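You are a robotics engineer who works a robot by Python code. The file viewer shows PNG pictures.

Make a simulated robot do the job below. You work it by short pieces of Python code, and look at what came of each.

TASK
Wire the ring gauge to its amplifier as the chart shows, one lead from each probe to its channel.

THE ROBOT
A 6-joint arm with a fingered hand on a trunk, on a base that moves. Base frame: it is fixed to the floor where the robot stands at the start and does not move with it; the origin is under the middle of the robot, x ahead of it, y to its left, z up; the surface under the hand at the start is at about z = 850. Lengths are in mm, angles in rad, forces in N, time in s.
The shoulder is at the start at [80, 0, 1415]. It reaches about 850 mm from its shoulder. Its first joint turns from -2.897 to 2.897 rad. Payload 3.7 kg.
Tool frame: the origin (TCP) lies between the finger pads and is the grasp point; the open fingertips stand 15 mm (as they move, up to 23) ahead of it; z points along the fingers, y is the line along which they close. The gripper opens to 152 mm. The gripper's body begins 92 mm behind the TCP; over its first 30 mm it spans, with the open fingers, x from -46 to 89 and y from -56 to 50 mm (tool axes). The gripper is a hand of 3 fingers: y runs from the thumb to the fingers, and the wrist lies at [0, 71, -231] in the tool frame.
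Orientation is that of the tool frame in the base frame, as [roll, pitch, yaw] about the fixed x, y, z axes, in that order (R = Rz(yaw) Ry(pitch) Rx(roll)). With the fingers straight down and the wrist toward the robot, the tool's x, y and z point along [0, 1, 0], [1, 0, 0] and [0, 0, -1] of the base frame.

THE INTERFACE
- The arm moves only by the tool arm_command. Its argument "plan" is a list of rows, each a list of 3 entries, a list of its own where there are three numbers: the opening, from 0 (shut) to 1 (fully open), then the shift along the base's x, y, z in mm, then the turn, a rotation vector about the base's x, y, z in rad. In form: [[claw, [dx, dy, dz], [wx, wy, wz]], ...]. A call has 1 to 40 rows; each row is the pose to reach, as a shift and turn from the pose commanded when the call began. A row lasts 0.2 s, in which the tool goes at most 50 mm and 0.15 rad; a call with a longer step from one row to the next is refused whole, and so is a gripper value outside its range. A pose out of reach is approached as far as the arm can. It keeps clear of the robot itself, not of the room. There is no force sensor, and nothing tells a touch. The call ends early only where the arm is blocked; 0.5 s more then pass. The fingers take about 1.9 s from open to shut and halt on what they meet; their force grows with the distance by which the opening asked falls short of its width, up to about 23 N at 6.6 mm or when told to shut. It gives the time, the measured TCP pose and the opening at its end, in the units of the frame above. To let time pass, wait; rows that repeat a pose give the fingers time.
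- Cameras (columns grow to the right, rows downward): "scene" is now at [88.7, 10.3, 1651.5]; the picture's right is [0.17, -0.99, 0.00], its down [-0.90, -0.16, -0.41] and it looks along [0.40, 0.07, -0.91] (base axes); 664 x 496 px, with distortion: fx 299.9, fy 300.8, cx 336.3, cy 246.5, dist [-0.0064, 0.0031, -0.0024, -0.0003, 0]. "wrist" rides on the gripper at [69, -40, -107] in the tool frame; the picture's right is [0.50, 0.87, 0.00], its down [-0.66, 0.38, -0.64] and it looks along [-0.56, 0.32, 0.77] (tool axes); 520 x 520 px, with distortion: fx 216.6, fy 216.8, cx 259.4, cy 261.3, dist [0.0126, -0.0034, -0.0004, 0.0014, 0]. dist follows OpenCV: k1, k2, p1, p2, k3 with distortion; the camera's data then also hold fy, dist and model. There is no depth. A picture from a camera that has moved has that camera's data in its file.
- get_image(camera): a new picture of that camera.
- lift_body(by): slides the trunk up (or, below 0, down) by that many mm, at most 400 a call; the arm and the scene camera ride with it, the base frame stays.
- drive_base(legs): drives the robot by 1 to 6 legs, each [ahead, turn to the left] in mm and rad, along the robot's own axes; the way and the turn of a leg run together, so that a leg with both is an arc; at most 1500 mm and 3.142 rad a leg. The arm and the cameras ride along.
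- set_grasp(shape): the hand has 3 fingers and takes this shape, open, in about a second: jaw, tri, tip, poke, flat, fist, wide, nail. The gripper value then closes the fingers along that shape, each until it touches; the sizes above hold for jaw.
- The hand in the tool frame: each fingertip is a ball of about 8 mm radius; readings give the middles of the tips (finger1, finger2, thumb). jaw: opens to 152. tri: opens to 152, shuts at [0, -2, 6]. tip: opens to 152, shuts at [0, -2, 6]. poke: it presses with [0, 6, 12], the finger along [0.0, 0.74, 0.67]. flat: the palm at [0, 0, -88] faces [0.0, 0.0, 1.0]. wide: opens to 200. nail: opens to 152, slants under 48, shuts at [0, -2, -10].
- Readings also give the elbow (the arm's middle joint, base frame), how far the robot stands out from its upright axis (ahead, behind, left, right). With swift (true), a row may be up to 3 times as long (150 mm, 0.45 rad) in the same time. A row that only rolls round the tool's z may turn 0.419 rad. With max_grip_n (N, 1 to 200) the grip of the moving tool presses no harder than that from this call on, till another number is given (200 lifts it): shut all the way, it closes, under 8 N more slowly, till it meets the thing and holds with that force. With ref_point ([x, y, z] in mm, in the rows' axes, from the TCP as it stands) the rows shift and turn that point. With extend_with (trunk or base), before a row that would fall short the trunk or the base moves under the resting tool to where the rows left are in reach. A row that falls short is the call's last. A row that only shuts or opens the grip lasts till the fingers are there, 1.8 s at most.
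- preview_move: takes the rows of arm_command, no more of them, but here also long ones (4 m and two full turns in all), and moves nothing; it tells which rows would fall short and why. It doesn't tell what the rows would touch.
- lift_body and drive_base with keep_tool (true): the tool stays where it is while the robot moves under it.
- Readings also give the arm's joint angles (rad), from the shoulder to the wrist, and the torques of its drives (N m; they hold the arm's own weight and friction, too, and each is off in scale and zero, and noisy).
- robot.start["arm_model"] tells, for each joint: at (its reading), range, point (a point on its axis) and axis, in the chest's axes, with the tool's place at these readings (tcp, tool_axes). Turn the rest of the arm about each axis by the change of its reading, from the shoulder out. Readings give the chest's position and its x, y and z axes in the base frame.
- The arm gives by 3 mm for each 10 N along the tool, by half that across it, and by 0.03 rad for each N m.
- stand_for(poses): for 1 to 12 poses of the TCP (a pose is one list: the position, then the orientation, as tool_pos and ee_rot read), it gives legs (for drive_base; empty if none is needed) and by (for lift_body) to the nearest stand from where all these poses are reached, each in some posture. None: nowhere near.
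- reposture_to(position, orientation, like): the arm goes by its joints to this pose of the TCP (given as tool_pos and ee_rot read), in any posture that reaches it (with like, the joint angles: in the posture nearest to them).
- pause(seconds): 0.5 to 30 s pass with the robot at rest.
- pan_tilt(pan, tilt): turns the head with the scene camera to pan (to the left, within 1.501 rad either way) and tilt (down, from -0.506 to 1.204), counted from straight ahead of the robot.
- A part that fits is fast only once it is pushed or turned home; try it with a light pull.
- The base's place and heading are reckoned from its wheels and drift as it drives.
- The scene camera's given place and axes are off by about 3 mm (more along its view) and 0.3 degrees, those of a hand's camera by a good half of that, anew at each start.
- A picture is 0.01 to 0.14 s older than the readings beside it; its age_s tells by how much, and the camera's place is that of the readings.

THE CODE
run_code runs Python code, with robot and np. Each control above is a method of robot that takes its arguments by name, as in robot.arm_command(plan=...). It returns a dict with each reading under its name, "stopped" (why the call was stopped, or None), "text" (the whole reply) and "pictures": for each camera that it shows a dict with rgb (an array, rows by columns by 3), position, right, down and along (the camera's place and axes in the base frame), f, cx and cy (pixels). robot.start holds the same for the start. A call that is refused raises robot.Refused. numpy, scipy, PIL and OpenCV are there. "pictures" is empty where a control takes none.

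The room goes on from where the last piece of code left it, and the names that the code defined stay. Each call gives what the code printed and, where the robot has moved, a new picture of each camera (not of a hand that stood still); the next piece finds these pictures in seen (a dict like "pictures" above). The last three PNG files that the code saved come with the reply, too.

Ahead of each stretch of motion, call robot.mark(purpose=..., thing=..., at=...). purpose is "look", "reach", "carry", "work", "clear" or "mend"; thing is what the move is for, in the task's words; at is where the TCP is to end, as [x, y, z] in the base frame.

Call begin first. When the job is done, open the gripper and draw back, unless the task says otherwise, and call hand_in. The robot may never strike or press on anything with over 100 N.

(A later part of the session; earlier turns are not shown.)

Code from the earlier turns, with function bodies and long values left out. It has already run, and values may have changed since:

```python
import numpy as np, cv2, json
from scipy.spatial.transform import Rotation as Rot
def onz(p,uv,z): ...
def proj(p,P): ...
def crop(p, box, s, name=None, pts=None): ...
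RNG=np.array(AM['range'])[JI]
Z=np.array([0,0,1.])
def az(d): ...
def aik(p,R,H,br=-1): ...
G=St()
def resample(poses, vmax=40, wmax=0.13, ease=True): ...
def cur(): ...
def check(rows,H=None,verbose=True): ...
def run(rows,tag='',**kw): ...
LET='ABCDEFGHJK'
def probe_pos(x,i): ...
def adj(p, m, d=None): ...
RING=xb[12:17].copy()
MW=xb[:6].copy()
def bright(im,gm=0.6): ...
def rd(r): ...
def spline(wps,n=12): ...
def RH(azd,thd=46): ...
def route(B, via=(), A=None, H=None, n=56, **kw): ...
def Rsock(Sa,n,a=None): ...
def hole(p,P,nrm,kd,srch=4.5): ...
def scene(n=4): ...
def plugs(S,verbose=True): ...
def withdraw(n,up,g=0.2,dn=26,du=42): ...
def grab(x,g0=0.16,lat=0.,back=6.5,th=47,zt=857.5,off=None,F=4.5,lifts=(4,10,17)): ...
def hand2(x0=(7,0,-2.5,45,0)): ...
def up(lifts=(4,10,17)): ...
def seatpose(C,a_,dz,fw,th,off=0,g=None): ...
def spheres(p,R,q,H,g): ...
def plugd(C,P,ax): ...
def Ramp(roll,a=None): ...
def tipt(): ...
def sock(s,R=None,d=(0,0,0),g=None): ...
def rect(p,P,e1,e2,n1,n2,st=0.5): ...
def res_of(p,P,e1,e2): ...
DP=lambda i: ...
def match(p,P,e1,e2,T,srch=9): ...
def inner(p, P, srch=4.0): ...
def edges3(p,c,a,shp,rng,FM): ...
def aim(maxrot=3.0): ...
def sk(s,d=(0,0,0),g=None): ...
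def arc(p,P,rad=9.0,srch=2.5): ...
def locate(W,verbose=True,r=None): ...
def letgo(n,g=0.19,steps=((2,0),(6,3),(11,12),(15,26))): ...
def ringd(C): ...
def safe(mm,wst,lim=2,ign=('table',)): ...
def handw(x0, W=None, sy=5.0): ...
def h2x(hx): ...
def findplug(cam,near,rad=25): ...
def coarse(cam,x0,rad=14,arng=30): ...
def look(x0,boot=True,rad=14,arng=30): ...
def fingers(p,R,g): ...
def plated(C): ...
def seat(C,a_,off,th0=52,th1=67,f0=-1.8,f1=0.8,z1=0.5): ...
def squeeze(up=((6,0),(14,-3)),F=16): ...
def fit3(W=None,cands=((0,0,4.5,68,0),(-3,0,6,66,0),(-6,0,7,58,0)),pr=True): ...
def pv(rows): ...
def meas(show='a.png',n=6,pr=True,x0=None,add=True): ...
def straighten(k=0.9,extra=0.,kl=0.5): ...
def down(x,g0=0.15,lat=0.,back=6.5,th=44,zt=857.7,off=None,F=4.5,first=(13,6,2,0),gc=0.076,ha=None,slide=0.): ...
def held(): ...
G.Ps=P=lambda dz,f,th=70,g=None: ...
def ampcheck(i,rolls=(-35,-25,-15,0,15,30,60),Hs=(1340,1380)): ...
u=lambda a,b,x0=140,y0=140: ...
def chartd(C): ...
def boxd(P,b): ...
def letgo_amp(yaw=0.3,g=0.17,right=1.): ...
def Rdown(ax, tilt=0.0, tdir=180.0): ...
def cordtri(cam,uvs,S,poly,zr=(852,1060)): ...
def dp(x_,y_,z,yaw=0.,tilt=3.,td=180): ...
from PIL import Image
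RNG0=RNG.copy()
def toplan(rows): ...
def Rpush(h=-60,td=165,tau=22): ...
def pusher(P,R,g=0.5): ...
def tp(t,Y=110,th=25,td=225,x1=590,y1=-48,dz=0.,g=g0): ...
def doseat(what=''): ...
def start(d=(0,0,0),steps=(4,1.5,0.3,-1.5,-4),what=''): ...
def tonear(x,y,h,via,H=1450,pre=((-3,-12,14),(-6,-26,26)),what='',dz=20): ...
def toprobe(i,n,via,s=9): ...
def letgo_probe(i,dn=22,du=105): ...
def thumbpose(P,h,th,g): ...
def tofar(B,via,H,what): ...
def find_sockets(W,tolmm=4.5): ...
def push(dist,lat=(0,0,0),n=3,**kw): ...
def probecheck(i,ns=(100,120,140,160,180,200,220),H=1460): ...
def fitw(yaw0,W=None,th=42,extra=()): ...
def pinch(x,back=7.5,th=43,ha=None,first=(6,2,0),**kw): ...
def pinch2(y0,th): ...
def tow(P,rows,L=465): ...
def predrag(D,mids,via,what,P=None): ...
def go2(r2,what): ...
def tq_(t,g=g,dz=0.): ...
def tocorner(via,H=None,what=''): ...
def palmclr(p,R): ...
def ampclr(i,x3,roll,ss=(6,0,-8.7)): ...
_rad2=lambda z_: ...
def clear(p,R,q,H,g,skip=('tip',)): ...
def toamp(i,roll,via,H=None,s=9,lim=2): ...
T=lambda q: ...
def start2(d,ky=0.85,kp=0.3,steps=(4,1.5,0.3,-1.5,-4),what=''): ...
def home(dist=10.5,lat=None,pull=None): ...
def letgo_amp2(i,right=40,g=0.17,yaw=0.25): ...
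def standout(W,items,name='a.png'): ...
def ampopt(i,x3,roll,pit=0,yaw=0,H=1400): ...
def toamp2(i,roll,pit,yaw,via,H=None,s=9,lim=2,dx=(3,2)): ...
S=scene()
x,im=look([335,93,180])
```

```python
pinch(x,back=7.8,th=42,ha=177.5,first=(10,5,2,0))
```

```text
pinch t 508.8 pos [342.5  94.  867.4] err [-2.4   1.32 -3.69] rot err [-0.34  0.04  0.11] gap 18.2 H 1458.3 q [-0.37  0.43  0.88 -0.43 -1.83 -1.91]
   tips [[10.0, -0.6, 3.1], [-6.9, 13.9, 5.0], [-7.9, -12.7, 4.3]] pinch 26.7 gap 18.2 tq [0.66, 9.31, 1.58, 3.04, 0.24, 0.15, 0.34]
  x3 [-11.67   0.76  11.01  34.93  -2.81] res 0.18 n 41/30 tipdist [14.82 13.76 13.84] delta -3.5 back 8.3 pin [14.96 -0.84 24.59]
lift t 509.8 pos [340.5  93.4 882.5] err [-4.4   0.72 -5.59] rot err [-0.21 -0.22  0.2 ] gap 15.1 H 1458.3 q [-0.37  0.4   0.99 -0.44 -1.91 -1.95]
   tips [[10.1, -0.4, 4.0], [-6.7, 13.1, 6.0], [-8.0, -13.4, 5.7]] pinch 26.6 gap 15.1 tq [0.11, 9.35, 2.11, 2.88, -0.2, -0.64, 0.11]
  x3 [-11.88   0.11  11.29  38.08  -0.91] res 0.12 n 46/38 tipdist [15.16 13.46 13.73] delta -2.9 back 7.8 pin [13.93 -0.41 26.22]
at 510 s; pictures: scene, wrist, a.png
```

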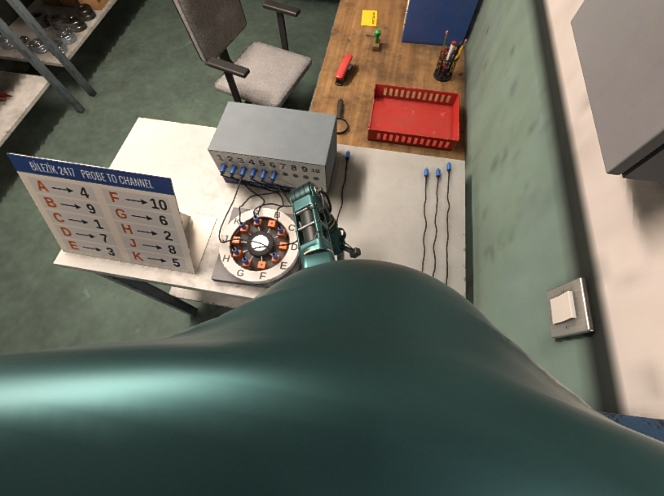

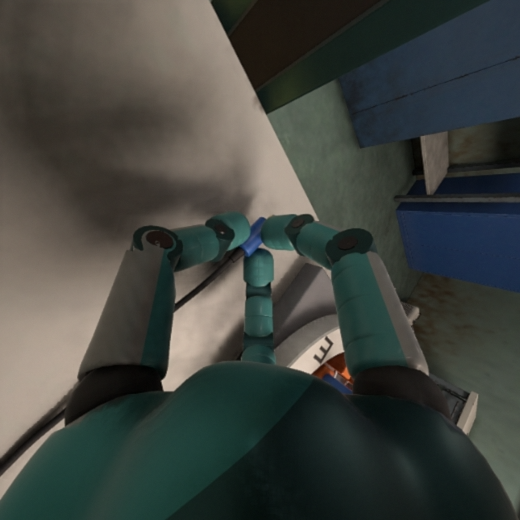

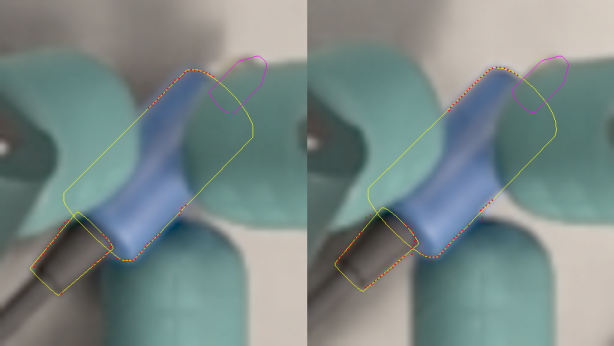

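```python
D=(np.array([190,-195,938.]),RH(173,38),G.g)
mids=[(np.array([322,40,915.]),RH(177,41),G.g),(np.array([262,-85,935.]),RH(176,39),G.g)]
r2=predrag(D,mids,via=[(290,-140,1005),(465,-40,1055),(590,95,1052)],what='lead for probe D',P=(812,95))
```

```text
rows 12 margin -0.03 max dq 0.18 q end [ 0.57 -0.07  1.87 -0.65 -1.71 -2.87] {'wall': (35, 'cam', 11), 'table': (30, 'knuck', 0), 'plate': (55, 'fing', 0), 'ring': (51, 'fing', 0)}
Traceback (most recent call last):
  File "code316", line 3, in <module>
    r2=predrag(D,mids,via=[(290,-140,1005),(465,-40,1055),(590,95,1052)],what='lead for probe D',P=(812,95))
  File "code262", line 2, in predrag
    r1=resample(spline([cur()]+mids+[D]),vmax=34); mm,dq,wst=check(r1); safe(mm,wst)
                                                                        ~~~~^^^^^^^^
  File "code132", line 5, in safe
    if mm<0.02 or bad: raise RuntimeError(('unsafe',mm,bad))
                       ^^^^^^^^^^^^^^^^^^^^^^^^^^^^^^^^^^^^^
RuntimeError: ('unsafe', np.float64(-0.0329412992446545), {})
at 510 s; pictures: none, as the robot has not moved
```

```python
for pos in [(190,-195,938),(170,-180,938),(210,-200,938),(150,-170,938)]:
  for h,th in [(173,38),(168,38),(165,38),(160,38),(168,42),(168,34)]:
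    R=RH(h,th); q,m=aik(np.array(pos,float),R,G.H); cl={k:v for k,v in clear(np.array(pos,float),R,q,G.H,G.g).items() if v[0]<50}
    print(pos,h,th,round(m,2),q,cl)
  print(tow((812,95),[cur(),(np.array(pos,float),R,0)]))
```

```text
(190, -195, 938) 173 38 0.13 [ 0.57 -0.07  1.87 -0.65 -1.71 -2.87] {'wall': (35, 'cam')}
(190, -195, 938) 168 38 0.18 [ 0.59 -0.04  1.84 -0.65 -1.75 -2.82] {'wall': (32, 'cam')}
(190, -195, 938) 165 38 0.21 [ 0.61 -0.03  1.83 -0.66 -1.77 -2.79] {'wall': (31, 'cam')}
(190, -195, 938) 160 38 0.2 [ 0.64 -0.01  1.8  -0.66 -1.8  -2.74] {'wall': (30, 'cam')}
(190, -195, 938) 168 42 0.17 [ 0.58 -0.01  1.77 -0.68 -1.78 -2.83] {'wall': (31, 'cam')}
(190, -195, 938) 168 34 0.19 [ 0.62 -0.08  1.91 -0.62 -1.71 -2.81] {'wall': (34, 'cam')}
(array([593.,  22.]), 28)
(170, -180, 938) 173 38 0.14 [ 0.56 -0.14  1.94 -0.65 -1.72 -2.86] {}
(170, -180, 938) 168 38 0.18 [ 0.59 -0.12  1.92 -0.65 -1.75 -2.82] {'wall': (47, 'cam')}
(170, -180, 938) 165 38 0.21 [ 0.61 -0.1   1.9  -0.66 -1.77 -2.79] {'wall': (46, 'cam')}
(170, -180, 938) 160 38 0.2 [ 0.64 -0.08  1.88 -0.66 -1.81 -2.74] {'wall': (45, 'cam')}
(170, -180, 938) 168 42 0.17 [ 0.57 -0.08  1.85 -0.68 -1.79 -2.83] {'wall': (46, 'cam')}
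(170, -180, 938) 168 34 0.19 [ 0.61 -0.15  1.98 -0.62 -1.71 -2.81] {'wall': (49, 'cam')}
(array([580.,  24.]), 26)
(210, -200, 938) 173 38 0.15 [ 0.55 -0.01  1.81 -0.65 -1.72 -2.85] {'wall': (30, 'cam')}
(210, -200, 938) 168 38 0.2 [ 0.57  0.01  1.78 -0.65 -1.76 -2.8 ] {'wall': (27, 'cam')}
(210, -200, 938) 165 38 0.23 [ 0.59  0.03  1.76 -0.66 -1.78 -2.77] {'wall': (26, 'cam')}
(210, -200, 938) 160 38 0.2 [ 0.61  0.05  1.74 -0.66 -1.81 -2.72] {'wall': (25, 'cam')}
(210, -200, 938) 168 42 0.2 [ 0.56  0.05  1.71 -0.68 -1.78 -2.81] {'wall': (26, 'cam')}
(210, -200, 938) 168 34 0.21 [ 0.59 -0.02  1.85 -0.62 -1.72 -2.79] {'wall': (29, 'cam')}
(array([609.,  25.]), 29)
(150, -170, 938) 173 38 0.13 [ 0.57 -0.21  2.   -0.65 -1.71 -2.87] {}
(150, -170, 938) 168 38 0.18 [ 0.6  -0.18  1.98 -0.65 -1.74 -2.82] {}
(150, -170, 938) 165 38 0.2 [ 0.62 -0.17  1.97 -0.65 -1.76 -2.8 ] {}
(150, -170, 938) 160 38 0.21 [ 0.65 -0.14  1.94 -0.66 -1.8  -2.76] {}
(150, -170, 938) 168 42 0.17 [ 0.58 -0.15  1.92 -0.68 -1.78 -2.84] {}
(150, -170, 938) 168 34 0.19 [ 0.63 -0.22  2.04 -0.62 -1.7  -2.82] {}
(array([565.,  24.]), 25)
at 510 s; pictures: none, as the robot has not moved
```

```python
def trial(D,mids,P):
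    r1=resample(spline([cur()]+mids+[D]),vmax=34); print([round(float(aik(k[0],k[1],G.H)[1]),2) for k in r1]); check(r1); print(tow(P,[cur()]+r1)); return r1
V=lambda *a:np.array(a,float)
D=(V(190,-198,938),RH(170,38),G.g)
r1=trial(D,[(V(335,20,915),RH(174,41),G.g),(V(305,-125,935),RH(170,39),G.g)],(812,95))
r1=trial(D,[(V(338,20,915),RH(172,41),G.g),(V(322,-110,935),RH(168,39),G.g),(V(270,-182,938),RH(168,38),G.g)],(812,95))
```

```text
[0.06, 0.02, -0.0, 0.0, 0.02, 0.05, 0.08, 0.12, 0.16, 0.19, 0.23, 0.18, 0.15]
rows 13 margin -0.00 max dq 0.14 q end [ 0.59 -0.05  1.85 -0.65 -1.73 -2.85] {'wall': (30, 'cam', 12), 'table': (28, 'knuck', 0), 'plate': (56, 'fing', 0), 'ring': (52, 'fing', 0)}
(array([599.,   8.]), 27)
[0.06, 0.01, -0.01, -0.0, 0.02, 0.05, 0.09, 0.13, 0.17, 0.2, 0.23, 0.18, 0.15]
rows 13 margin -0.01 max dq 0.14 q end [ 0.59 -0.05  1.85 -0.65 -1.73 -2.85] {'wall': (30, 'cam', 11), 'table': (29, 'knuck', 0), 'plate': (57, 'fing', 0), 'ring': (53, 'fing', 0)}
(array([601.,   3.]), 26)
at 510 s; pictures: none, as the robot has not moved
```

```python
mids=[(V(338,20,897),RH(178,39),G.g),(V(322,-110,925),RH(174,38),G.g),(V(270,-180,936),RH(171,38),G.g)]
r1=trial(D,mids,(812,95))
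```

```text
[0.08, 0.08, 0.09, 0.1, 0.12, 0.13, 0.16, 0.18, 0.2, 0.22, 0.22, 0.17, 0.15]
rows 13 margin 0.08 max dq 0.13 q end [ 0.59 -0.05  1.85 -0.65 -1.73 -2.85] {'wall': (30, 'cam', 12), 'table': (24, 'knuck', 0), 'plate': (55, 'fing', 0), 'ring': (52, 'fing', 0)}
(array([601.,   3.]), 26)
at 510 s; pictures: none, as the robot has not moved
```

```python
r2=predrag(D,mids,via=[(290,-140,1005),(465,-40,1055),(590,95,1052)],what='lead for probe D',P=(812,95))
```

```text
rows 13 margin 0.08 max dq 0.13 q end [ 0.59 -0.05  1.85 -0.65 -1.73 -2.85] {'wall': (30, 'cam', 12), 'table': (24, 'knuck', 0), 'plate': (55, 'fing', 0), 'ring': (52, 'fing', 0)}
rows 24 margin 0.13 max dq 0.18 q end [ 0.03  0.52  1.29  0.78 -1.81  0.23] {'amp': (18, 'knuck', 23), 'wall': (34, 'cam', 0)}
every row is in reach
expect (array([601.,   3.]), 26)
draw t 512.8 pos [ 186.8 -197.   934.3] err [-3.2  1.  -3.7] rot err [ 0.25 -0.15  0.47] gap 16.4 H 1458.3 q [ 0.6  -0.06  1.85 -0.64 -1.71 -2.85]
  px [448.5 166. ] at 817 -255 az -1
  px [222.8 168. ] at 678 507 az 12
  px [232.4 169.8] at 676 472 az 7
  px [242.7 171.2] at 676 436 az -1
  px [252.8 172.1] at 679 401 az 1
  px [425.7 171.6] at 780 -179 az -2
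  px [437.7 172.3] at 783 -220 az -1
  px [263.  174.2] at 676 364 az 3
  px [273.2 175.2] at 678 329 az -1
  px [370.  210.4] at 597 -11 az 31
  px [274.5 255.7] at 393 250 az 45
  x3 [-12.36   0.54  11.77  35.15  -1.41] res 0.31 n 38/29 tipdist [14.6  13.54 13.81] delta -2.8 back 9.0 pin [14.84 -0.29 25.15]
at 513 s; pictures: scene, wrist, s.png, b.png
```

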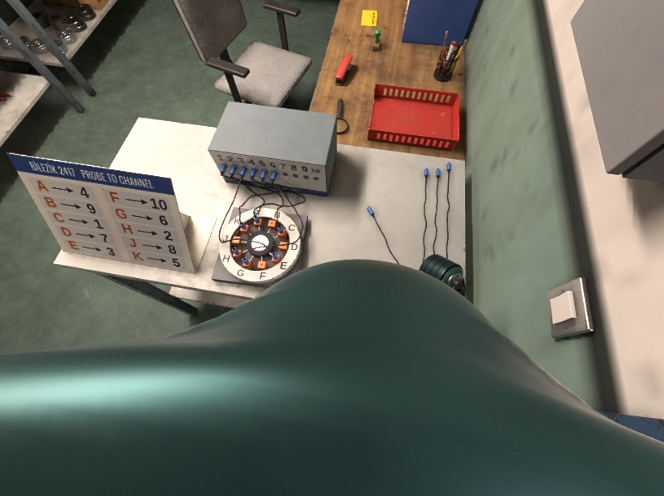

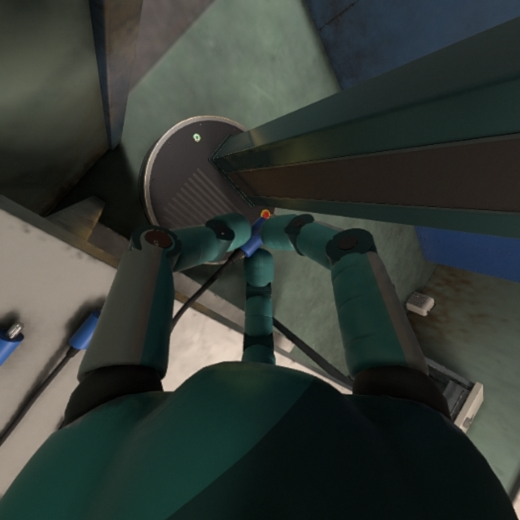

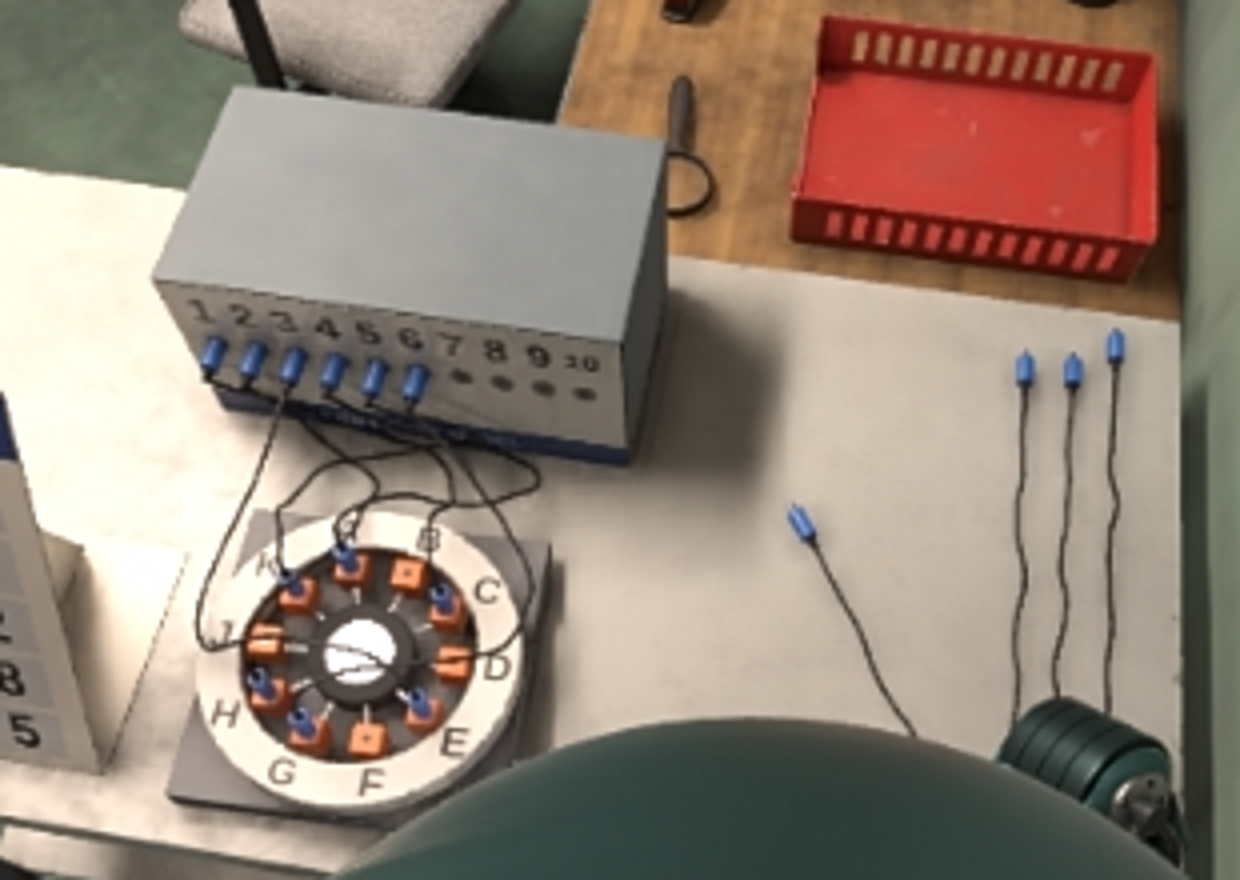

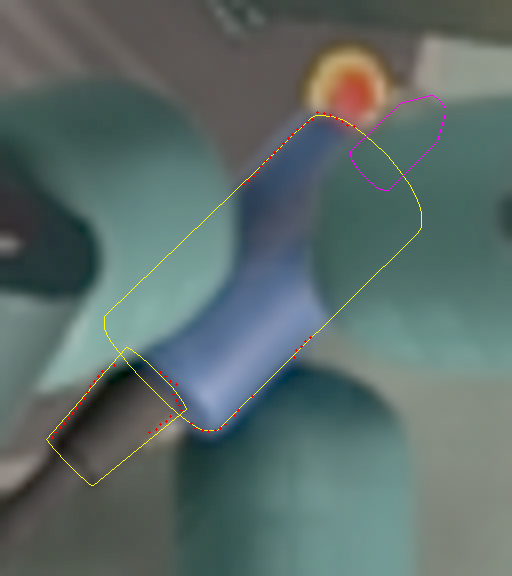

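```python
Wpre=G.W; cam=adj(Wpre,MW); print([onz(cam,uv,857.5).round() for uv in [(84,331),(2,350),(16,331)]])
S0=scene()
go2(r2,'plug of the lead for probe D')
S=scene(); crop(S,(170,80,480,300),4,'s.png'); plugs(S)
```

```text
[array([ 310., -225.,  858.]), array([ 338., -257.,  858.]), array([ 324., -258.,  858.])]
to corner t 518.0 pos [ 622.8  135.5 1034. ] err [-3.62  2.11 -4.89] rot err [-0.23  0.02  0.14] gap 13.9 H 1458.3 q [ 0.03  0.51  1.3   0.78 -1.81  0.23]
   tips [[9.4, 1.3, 3.6], [-7.2, 13.3, 5.9], [-7.5, -12.9, 6.1]] pinch 26.1 gap 13.9 tq [0.64, 11.5, 2.0, 3.87, 1.05, 0.53, 0.03]
  x3 [-14.67   0.48  14.26  37.53  -0.11] res 0.22 n 47/36 tipdist [16.58 13.63 13.99] delta -4.4 back 8.5 pin [13.69  0.42 27.79]
[-4.61 -0.31 -4.63]
  px [448.5 165.9] at 817 -255 az -3
  px [222.8 168.1] at 678 507 az 6
  px [232.5 169.5] at 677 472 az 7
  px [242.7 171.1] at 677 436 az 1
  px [252.7 172.1] at 678 401 az -0
  px [425.7 171.6] at 780 -179 az -2
  px [437.6 172.2] at 784 -219 az -5
  px [263.  174.2] at 676 364 az 3
  px [273.2 175.3] at 677 329 az 0
at 518 s; pictures: scene, wrist, b.png, s.png
```

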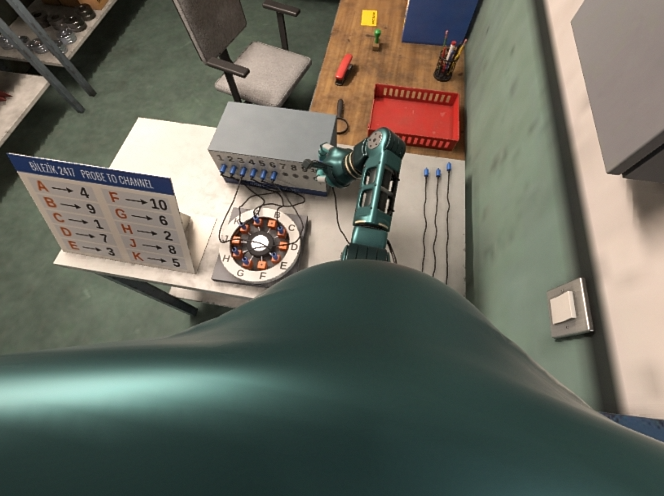

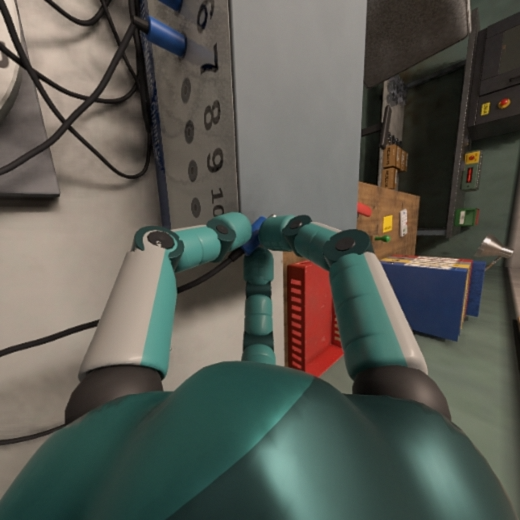

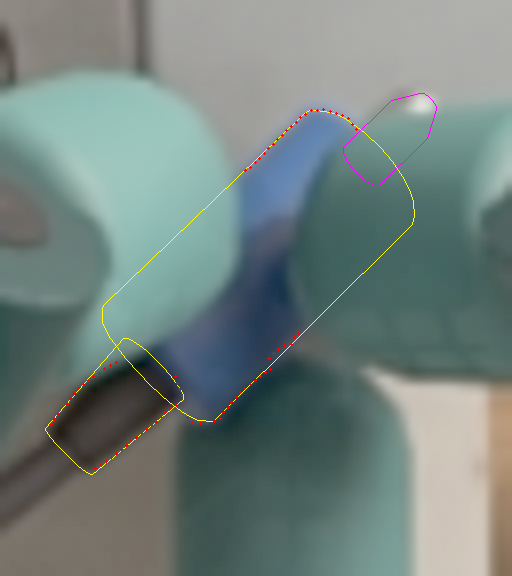

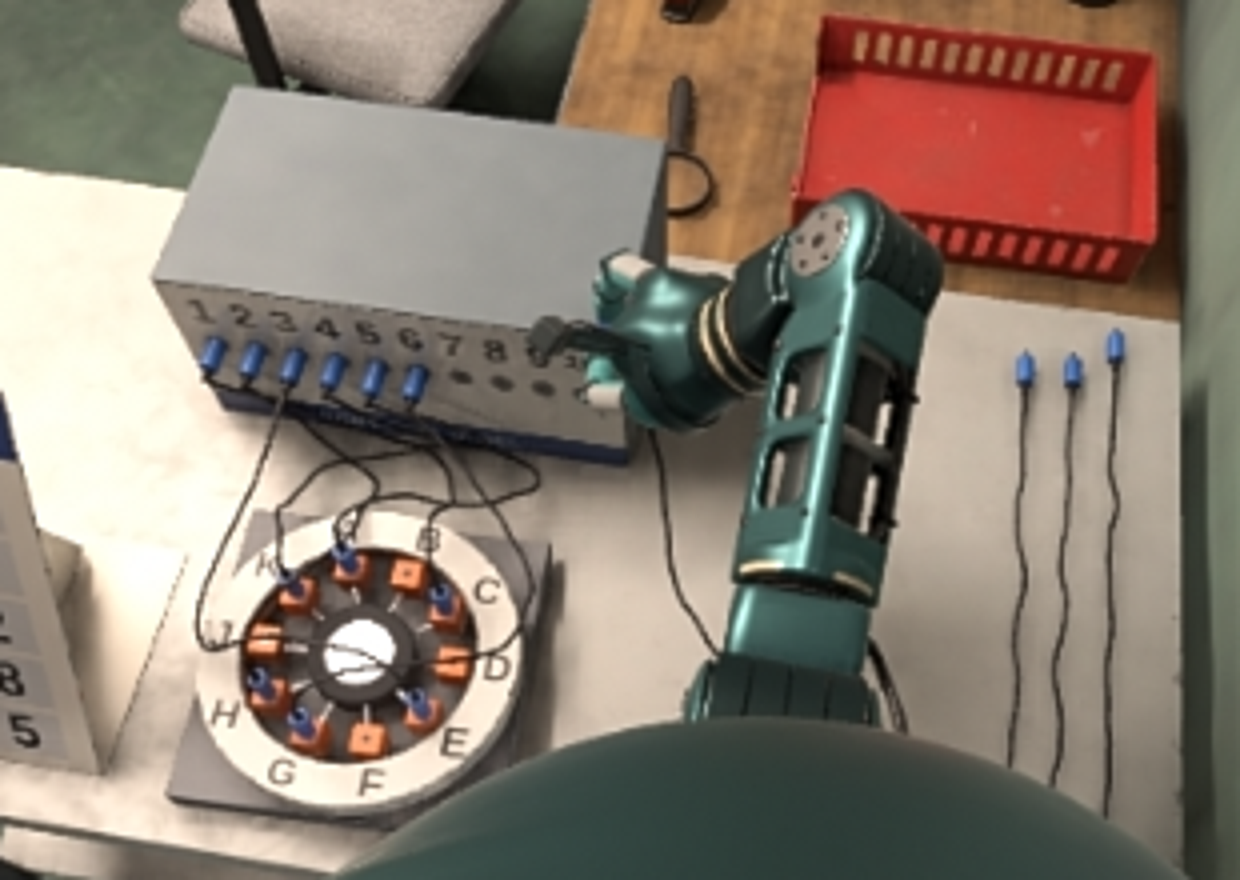

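```python
Wc=G.W
OFFS=np.array([-3.3,0.3,-0.9]); doseat('plug of the lead for probe D')
a0=G.a; tp0=tipt(); probecheck(3,(60,80,100,120,140,160,180,200,220,240,260,280,300,330,0,30),G.H)
```

```text
touch t 519.3 pos [ 621.8  134.3 1028.1] err [-4.84  0.49 -1.78] rot err [-0.14 -0.35  0.01] gap 14.0 H 1457.4 q [ 0.04  0.5   1.28  0.79 -1.78  0.19]
press t 520.8 pos [ 622.2  132.7 1018.1] err [-4.33 -1.02 -1.79] rot err [-0.19 -0.49 -0.02] gap 13.2 H 1457.3 q [ 0.1   0.4   1.2   0.96 -1.56 -0.12]
   tips [[15.9, -0.1, 5.5], [-6.6, 11.7, 5.8], [-7.1, -12.2, 6.1]] pinch 23.9 gap 13.2 tq [1.74, 9.24, 2.28, 3.67, 0.57, 0.16, 0.27]
  x3 [ 1.91 -0.15  5.32 68.15 -6.59] res 0.29 n 66/52 tipdist [13.14 13.83 14.91] pin tip [11.82 -3.23 30.73] 
squeeze t 522.6 pos [ 619.4  133.2 1029.6] err [-4.84  1.41 -4.99] rot err [-0.29 -0.27  0.07] gap 13.3 H 1458.2 q [ 0.1   0.39  1.27  0.96 -1.6  -0.07]
   tips [[14.5, -0.1, 6.1], [-5.6, 10.6, 4.9], [-6.6, -10.4, 5.0]] pinch 21.1 gap 13.3 tq [1.07, 10.52, 2.36, 3.74, 1.37, 0.49, -0.04]
  x3 [ 1.98 -0.14  4.8  74.66 -5.58] res 0.19 n 53/53 tipdist [12.06 12.6  13.22] pin tip [ 8.91 -2.7  31.24] 
D 60 m -0.07 / -0.51 [ 0.24 -2.07  0.73]  g0.00 nb -1.2 g0.19 nb -5.1 {'ring': (12, 'knuck')}
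D 80 m -0.16 / -0.59 [ 0.01 -2.17  0.42]  g0.00 nb 7.6 g0.19 nb 7.1 {'ring': (12, 'knuck')}
D 100 m -0.22 / -0.60 [-0.24 -2.22  0.06]  g0.00 nb 12.5 g0.19 nb 11.2 {'ring': (12, 'knuck')}
D 120 m -0.20 / -0.51 [-0.49 -2.2  -0.32]  g0.00 nb 5.4 g0.19 nb 0.7 {'ring': (12, 'knuck')}
D 140 m -0.09 / -0.35 [-0.68 -2.1  -0.68]  g0.00 nb -0.5 g0.19 nb -4.0 {'ring': (12, 'knuck')}
D 160 m 0.09 / -0.15 [-0.78 -1.92 -1.  ]  g0.00 nb -9.9 g0.19 nb -10.5 {'ring': (12, 'knuck')}
D 180 m 0.32 / 0.07 [-0.8  -1.69 -1.3 ]  g0.00 nb -1.8 g0.19 nb -4.0 {'ring': (12, 'knuck')}
D 200 m 0.58 / 0.29 [-0.72 -1.43 -1.61]  g0.00 nb 9.7 g0.19 nb 9.2 {'ring': (12, 'knuck')}
D 220 m 0.81 / 0.49 [-0.53 -1.18 -1.98]  g0.00 nb 13.5 g0.19 nb 11.6 {'ring': (12, 'knuck')}
D 240 m 0.55 / 0.47 [-0.21 -1.02 -2.46]  g0.00 nb 4.9 g0.19 nb 0.9 {'ring': (12, 'knuck')}
D 260 m 0.02 / 0.08 [ 0.18 -1.01 -2.99]  g0.00 nb -1.7 g0.19 nb -8.3 {'ring': (12, 'knuck')}
D 280 m 0.16 / -0.01 [ 0.49 -1.13  2.84]  g0.00 nb 0.2 g0.19 nb -4.3 {'ring': (12, 'knuck')}
D 300 m 0.52 / 0.30 [ 0.68 -1.31  2.48]  g0.00 nb 6.9 g0.19 nb 2.3 {'ring': (12, 'knuck')}
D 330 m 0.42 / 0.16 [ 0.79 -1.59  2.04]  g0.00 nb 14.6 g0.19 nb 15.3 {'ring': (12, 'knuck')}
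D 0 m 0.18 / -0.09 [ 0.73 -1.82  1.62]  g0.00 nb -2.7 g0.19 nb -4.1 {'ring': (12, 'knuck')}
D 30 m 0.04 / -0.32 [ 0.53 -1.97  1.17]  g0.00 nb -4.7 g0.19 nb -8.1 {'ring': (12, 'knuck')}
at 523 s; pictures: scene, wrist, a.png
```

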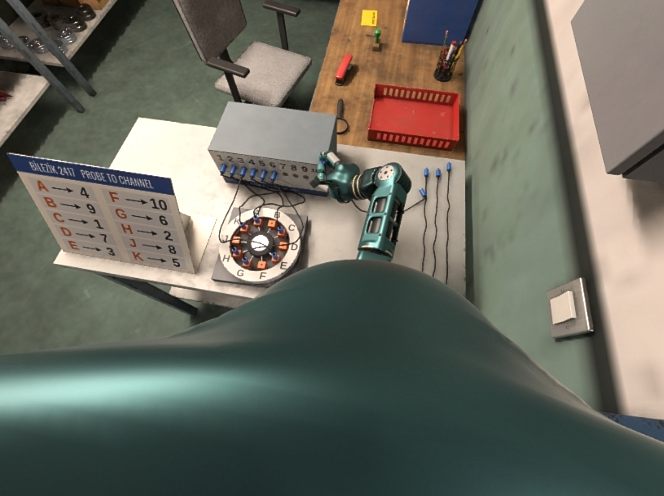

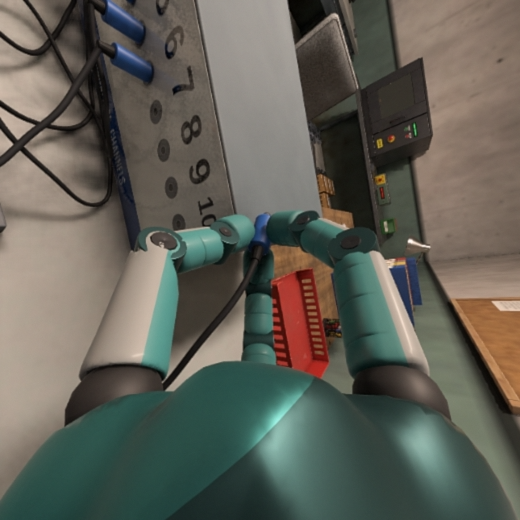

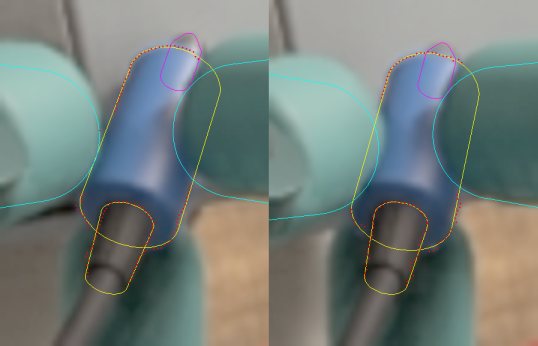

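```python
def toprobe_hi(i,n,via,s=45):
    G.S=probe_pos(RING,i); G.Sa=-Z; G.Rs=Rsock(-Z,az(n)); G.n=n; B=sock(s); RNG[1,0]=-0.42
    rows=resample(route(B,via=list(via)),wmax=0.14); RNG[:]=RNG0; mm,dq,wst=check(rows); safe(mm,wst); assert pv(rows)
    robot.mark(purpose='carry',thing='plug to probe '+LET[i],at=[float(v) for v in sock(9)[0]])
    r=run(rows,'to probe'); rd(r); G.TL=G.TL[-1:]; e=meas(); G.Ssc=S=scene(); plugs(S); crop(S,(170,80,480,300),4,'s.png'); Image.fromarray(bright(crop(G.cam,(0,0,520,400),2.2),0.7)).save('w.png'); return e
Spre=scene()
e=toprobe_hi(3,213,[(540,150,1050),(455,200,1030)],s=48)
```

```text
rows 24 margin 0.20 max dq 0.10 q end [-0.71  0.07  1.92 -0.58 -1.44 -1.96] {'amp': (18, 'knuck', 0), 'p4': (38, 'knuck', 23), 'p2': (43, 'knuck', 23)}
every row is in reach
to probe t 527.8 pos [412.7 223.8 972.9] err [-4.   -0.21 -4.27] rot err [-0.17  0.08 -0.03] gap 12.8 H 1458.2 q [-0.72  0.06  1.92 -0.58 -1.44 -1.95]
   tips [[14.5, -0.1, 6.1], [-5.1, 9.8, 4.4], [-6.6, -10.4, 5.0]] pinch 20.3 gap 12.8 tq [0.79, 7.16, 2.02, 4.57, -0.44, 0.84, 0.22]
  x3 [ 2.02 -0.31  4.76 79.19 -2.22] res 0.19 n 43/41 tipdist [12.25 12.56 13.12] pin tip [ 6.94 -1.32 31.77] 
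  locate d2 d3 d4 arc 0 sd [0.65 0.65 0.47] res 0.2 tool-cmd [-4.32 -0.07 -4.18]
  tip-socket [-3.5   2.25 43.96] axis off 5.6 deg [ 0.03  0.09 -1.  ]
  px [448.5 165.9] at 817 -255 az -3
  px [222.8 168.1] at 678 507 az 6
  px [232.6 169.8] at 676 472 az 10
  px [242.6 171.2] at 677 436 az -1
  px [252.8 172.1] at 679 401 az 1
  px [425.7 171.7] at 779 -179 az -0
  px [437.7 172.3] at 783 -220 az -1
  px [263.  174.2] at 676 364 az 3
  px [273.2 175.1] at 678 329 az 1
  px [379.1 200. ] at 640 -36 az 21
at 528 s; pictures: scene, wrist, a.png, s.png, w.png
```

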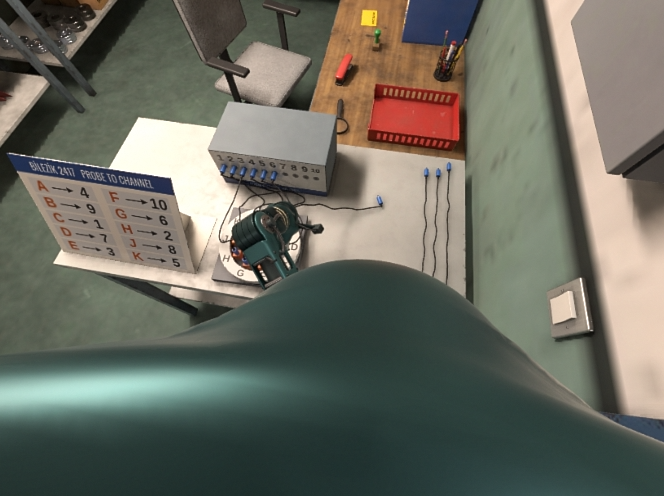

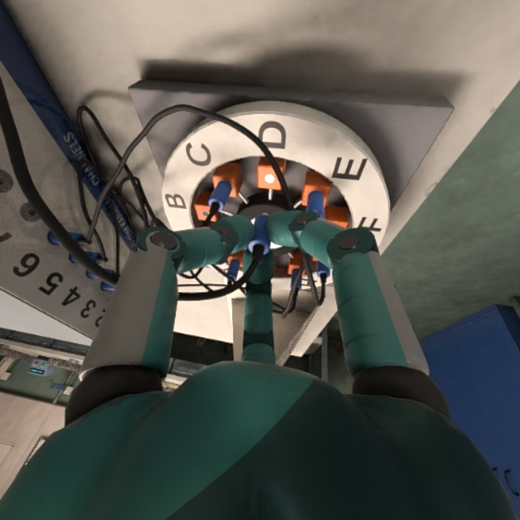

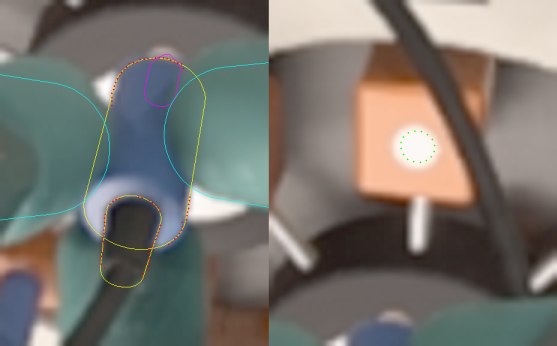

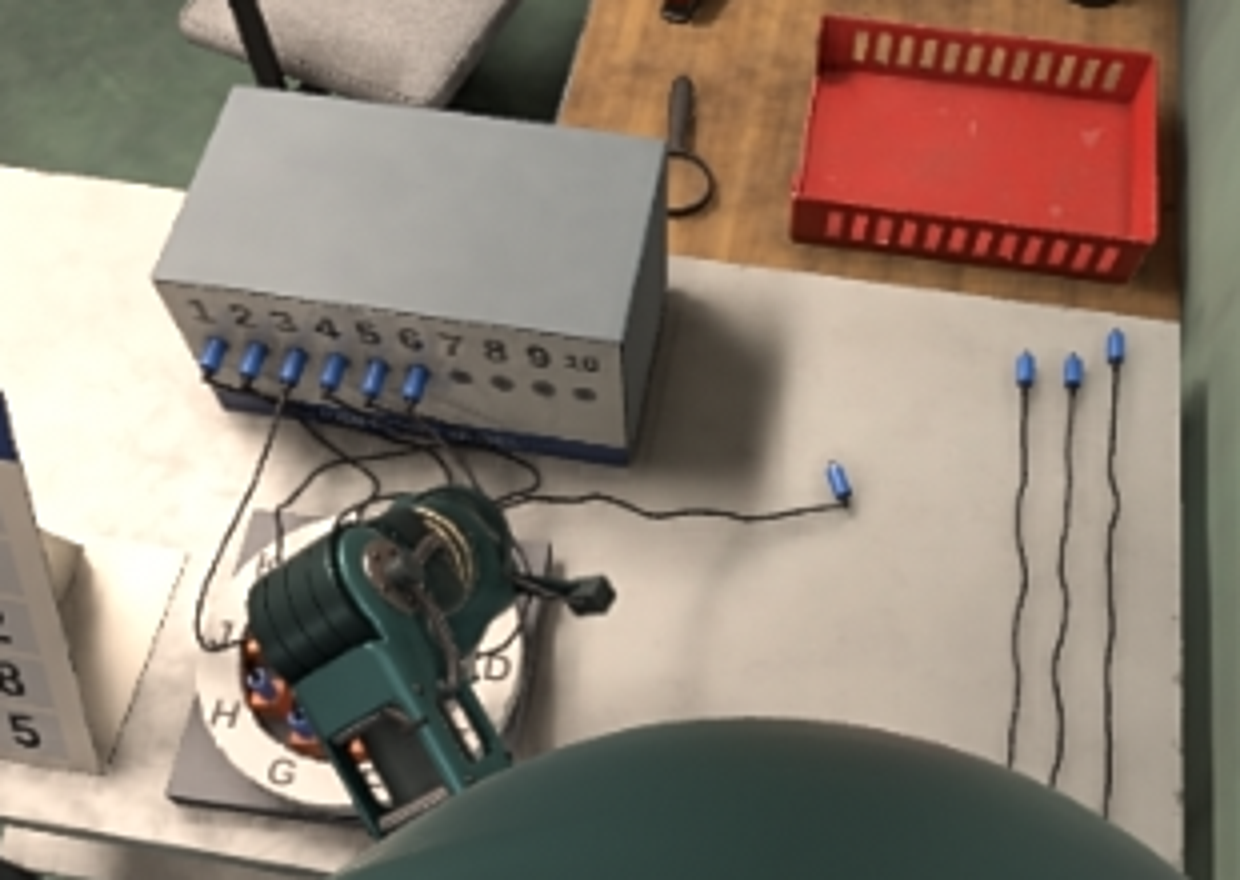

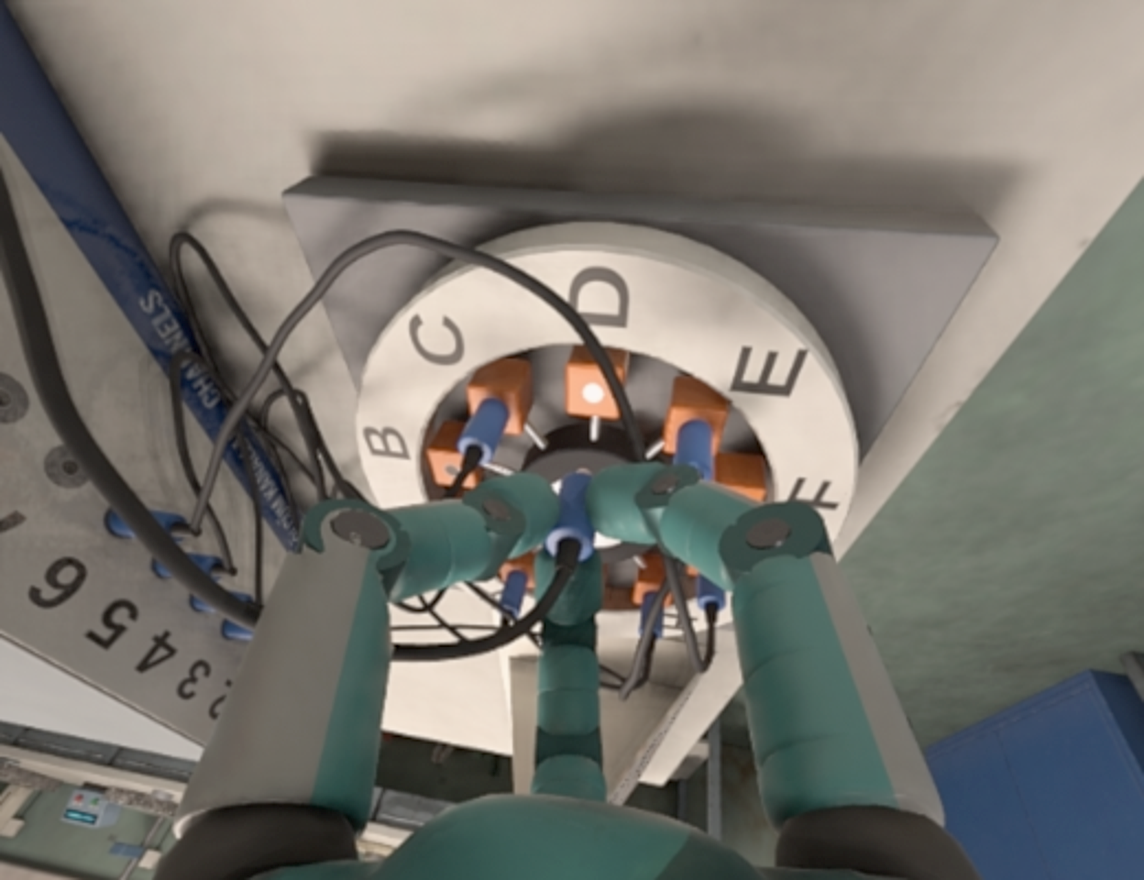

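```python
def tricord(cam,wpts,Sx,spts,zs=np.arange(860,990,1.)):
    sp=np.array(spts,float); sp=np.vstack([np.linspace(a,b,20) for a,b in zip(sp[:-1],sp[1:])]); out=[]
    for uv in wpts:
        P=np.array([onz(cam,uv,z) for z in zs]); d=np.linalg.norm(proj(Sx,P)[:,None]-sp[None],axis=2).min(1); i=d.argmin(); out.append(P[i]); print(np.round(uv),P[i].round(),round(d[i],2),'z range',zs[d<d[i]+0.5][[0,-1]])
    return np.array(out)
sp=(np.array([(300,690),(340,670),(380,664),(420,662),(455,660),(490,654),(515,640),(527,610),(528,570),(515,530)])+.5)/4-.5+[170,80]
wp=(np.array([(400,237),(470,258),(540,290),(590,340),(620,395),(638,455),(668,560),(690,640)])+.5)/2.2-.5
Cd=tricord(G.cam,wp,Spre,sp); print(G.S)
B=sock(-8.6); C,r_=fingers(B[0],B[1],0); print(np.c_[C,r_][[0,3,7,10,14,20,23,27,30,34,40,43,47,50,54]].round(1))
```

```text
[182. 107.] [491. 187. 879.] 0.07 z range [867. 891.]
[213. 117.] [451. 175. 921.] 0.12 z range [908. 931.]
[245. 132.] [428. 173. 939.] 0.08 z range [929. 946.]
[268. 154.] [417. 193. 920.] 0.1 z range [909. 979.]
[282. 179.] [405. 196. 941.] 0.11 z range [932. 947.]
[290. 207.] [397. 213. 944.] 0.08 z range [940. 950.]
[303. 254.] [382. 234. 965.] 0.11 z range [961. 969.]
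[313. 291.] [360. 298. 953.] 0.06 z range [948. 983.]
[416.43 224.58 896.58]
[[406.3 216.3 911.2   8.5]
 [398.4 210.3 915.8  10. ]
 [390.6 204.4 920.3  10.5]
 [384.6 199.3 928.7  10.5]
 [375.4 191.4 941.5  11.5]
 [415.7 235.7 917.5   8.5]
 [413.8 242.2 926.   10. ]
 [412.  248.6 934.5  10.5]
 [409.9 251.5 945.5  10.5]
 [406.6 256.  962.1  11.5]
 [428.4 217.3 915.3   8.5]
 [434.6 212.  922.4  10. ]
 [440.8 206.7 929.5  10.5]
 [444.  202.  939.6  10.5]
 [448.7 194.8 954.8  11.5]]
at 528 s; pictures: none, as the robot has not moved
```

```python
def descend(d=(4,1,0),s=7,k=0.8):
    G.off=G.pt-G.p; v=np.cross(G.Rt@G.a,G.Sa); G.Rs=Rot.from_rotvec(v*k).as_matrix()@G.R; G.dR=G.Rt@G.R.T; G.off[2]+=1.5
    d=np.array(d,float); s0=-(G.e@G.Sa); A=sk(s0*0.78,d); Rm=Rot.from_rotvec(v*k*0.5).as_matrix()@G.R
    rows=[((G.p+A[0])/2,Rm,G.g),sk(s0*0.66,d),sk(s0*0.42,d*0.8),sk(s+5,d*0.3),sk(s)]
    mm,dq,wst=check(rows); safe(mm,wst,lim=0); r=run(rows,'down'); rd(r); e=meas(); Image.fromarray(bright(crop(G.cam,(60,60,460,360),2.6),0.7)).save('w.png'); return e
e=descend()
```

```text
rows 5 margin 0.56 max dq 0.07 q end [-0.73  0.1   1.75 -0.63 -1.38 -1.91] {'plate': (54, 'knuck', 4), 'ring': (34, 'knuck', 4), 'p4': (22, 'knuck', 4), 'p2': (17, 'knuck', 4)}
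down t 529.7 pos [418.4 226.3 934.5] err [-2.57  2.1  -4.34] rot err [-0.03 -0.26  0.39] gap 12.8 H 1458.2 q [-0.74  0.09  1.75 -0.64 -1.37 -1.9 ]
   tips [[14.5, -0.1, 6.1], [-5.1, 9.8, 4.4], [-6.6, -10.4, 5.0]] pinch 20.3 gap 12.8 tq [1.35, 6.94, 2.13, 4.39, -0.47, 0.77, 0.19]
  x3 [ 2.12 -0.59  4.63 78.97 -3.12] res 0.29 n 47/43 tipdist [12.16 12.62 12.99] pin tip [ 7.12 -2.01 31.61] 
  locate d1 d2 d3 arc 0 sd [0.64 0.68 0.45] res 0.2 tool-cmd [-3.26  1.6  -4.52]
  tip-socket [1.45 0.96 5.25] axis off 1.0 deg [ 0.02  0.   -1.  ]
at 530 s; pictures: scene, wrist, a.png, w.png
```

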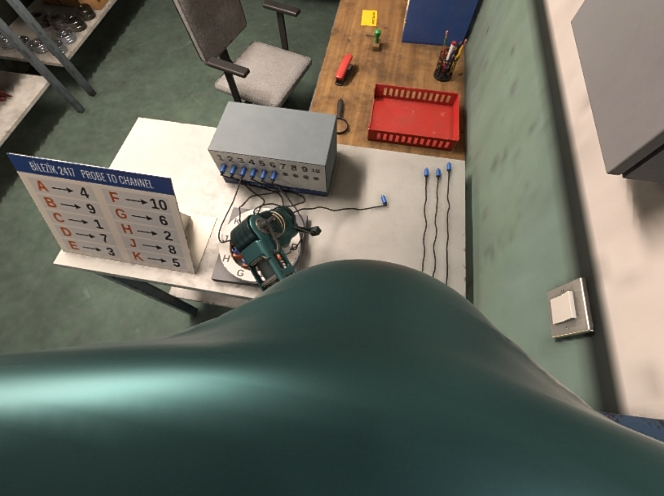

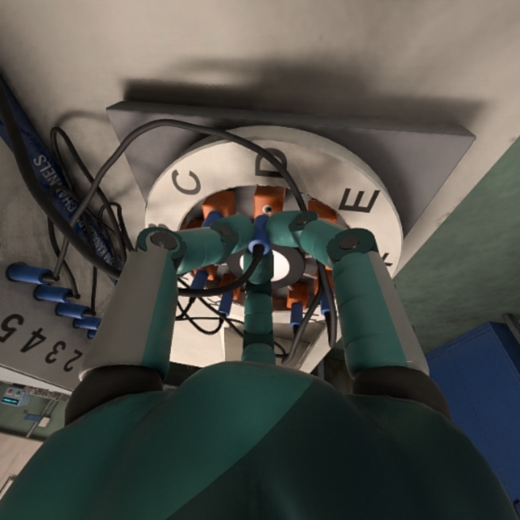

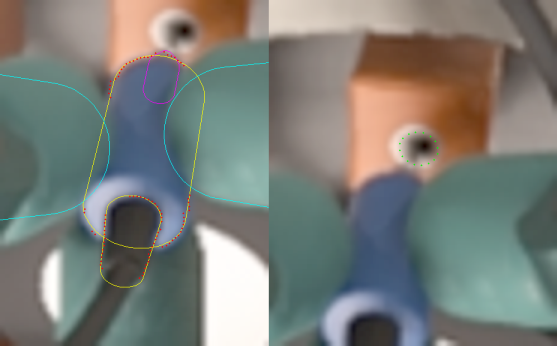

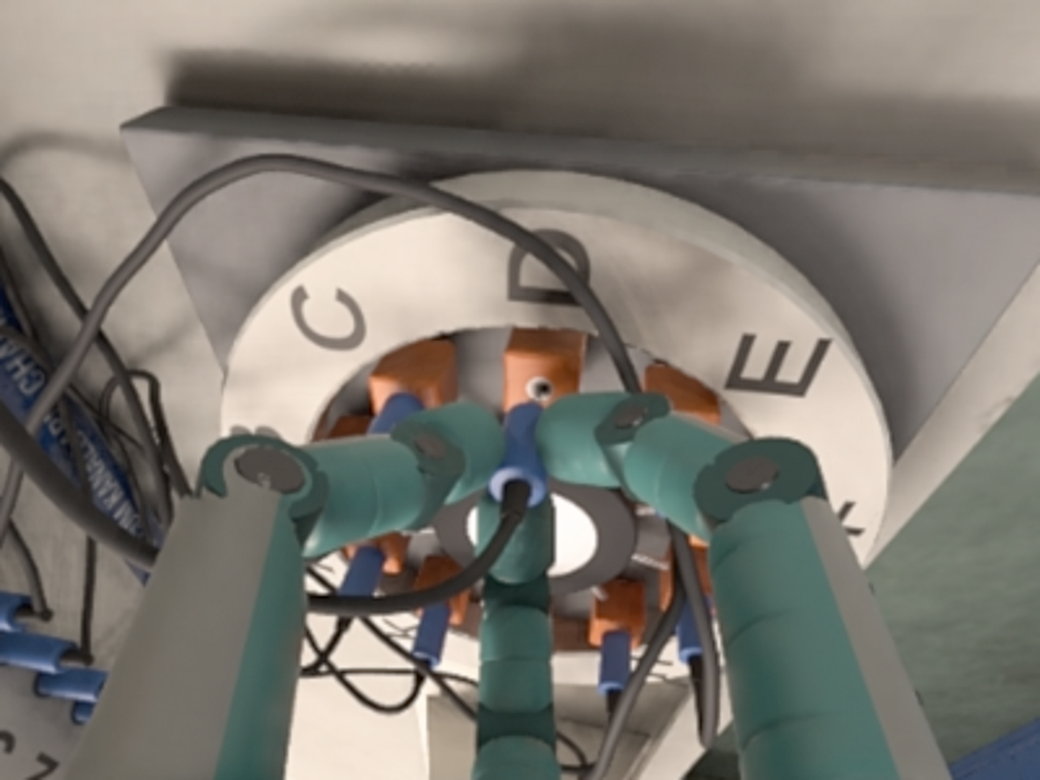

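```python
e=start(what='plug into probe D',steps=(3,1.2,0,-2,-4.5))
```

```text
rows 6 margin 0.62 max dq 0.02 q end [-0.73  0.1   1.7  -0.63 -1.35 -1.89] {'plate': (40, 'knuck', 5), 'ring': (20, 'knuck', 5), 'p4': (20, 'knuck', 5), 'p2': (18, 'knuck', 0)}
in t 531.2 pos [415.9 223.1 926.2] err [-4.   -0.22 -2.89] rot err [ 0.02 -0.15  0.01] gap 12.7 H 1458.2 q [-0.74  0.09  1.72 -0.63 -1.36 -1.89]
   tips [[13.9, 0.9, 5.7], [-6.0, 8.9, 3.3], [-6.6, -10.4, 5.0]] pinch 19.4 gap 12.7 tq [0.37, 6.74, 1.99, 3.1, -0.1, 0.47, 0.19]
  x3 [ 2.19 -0.66  4.2  81.06 -3.39] res 0.19 n 47/43 tipdist [12.05 12.57 13.03] pin tip [ 6.18 -2.18 31.35] 
  locate d1 d2 arc 0 sd [0.65 0.73 0.47] res 0.3 tool-cmd [-3.93  0.75 -2.7 ]
  tip-socket [ 0.11 -0.43 -2.25] axis off 2.4 deg [ 0.04  0.02 -1.  ]
at 531 s; pictures: scene, wrist, a.png
```

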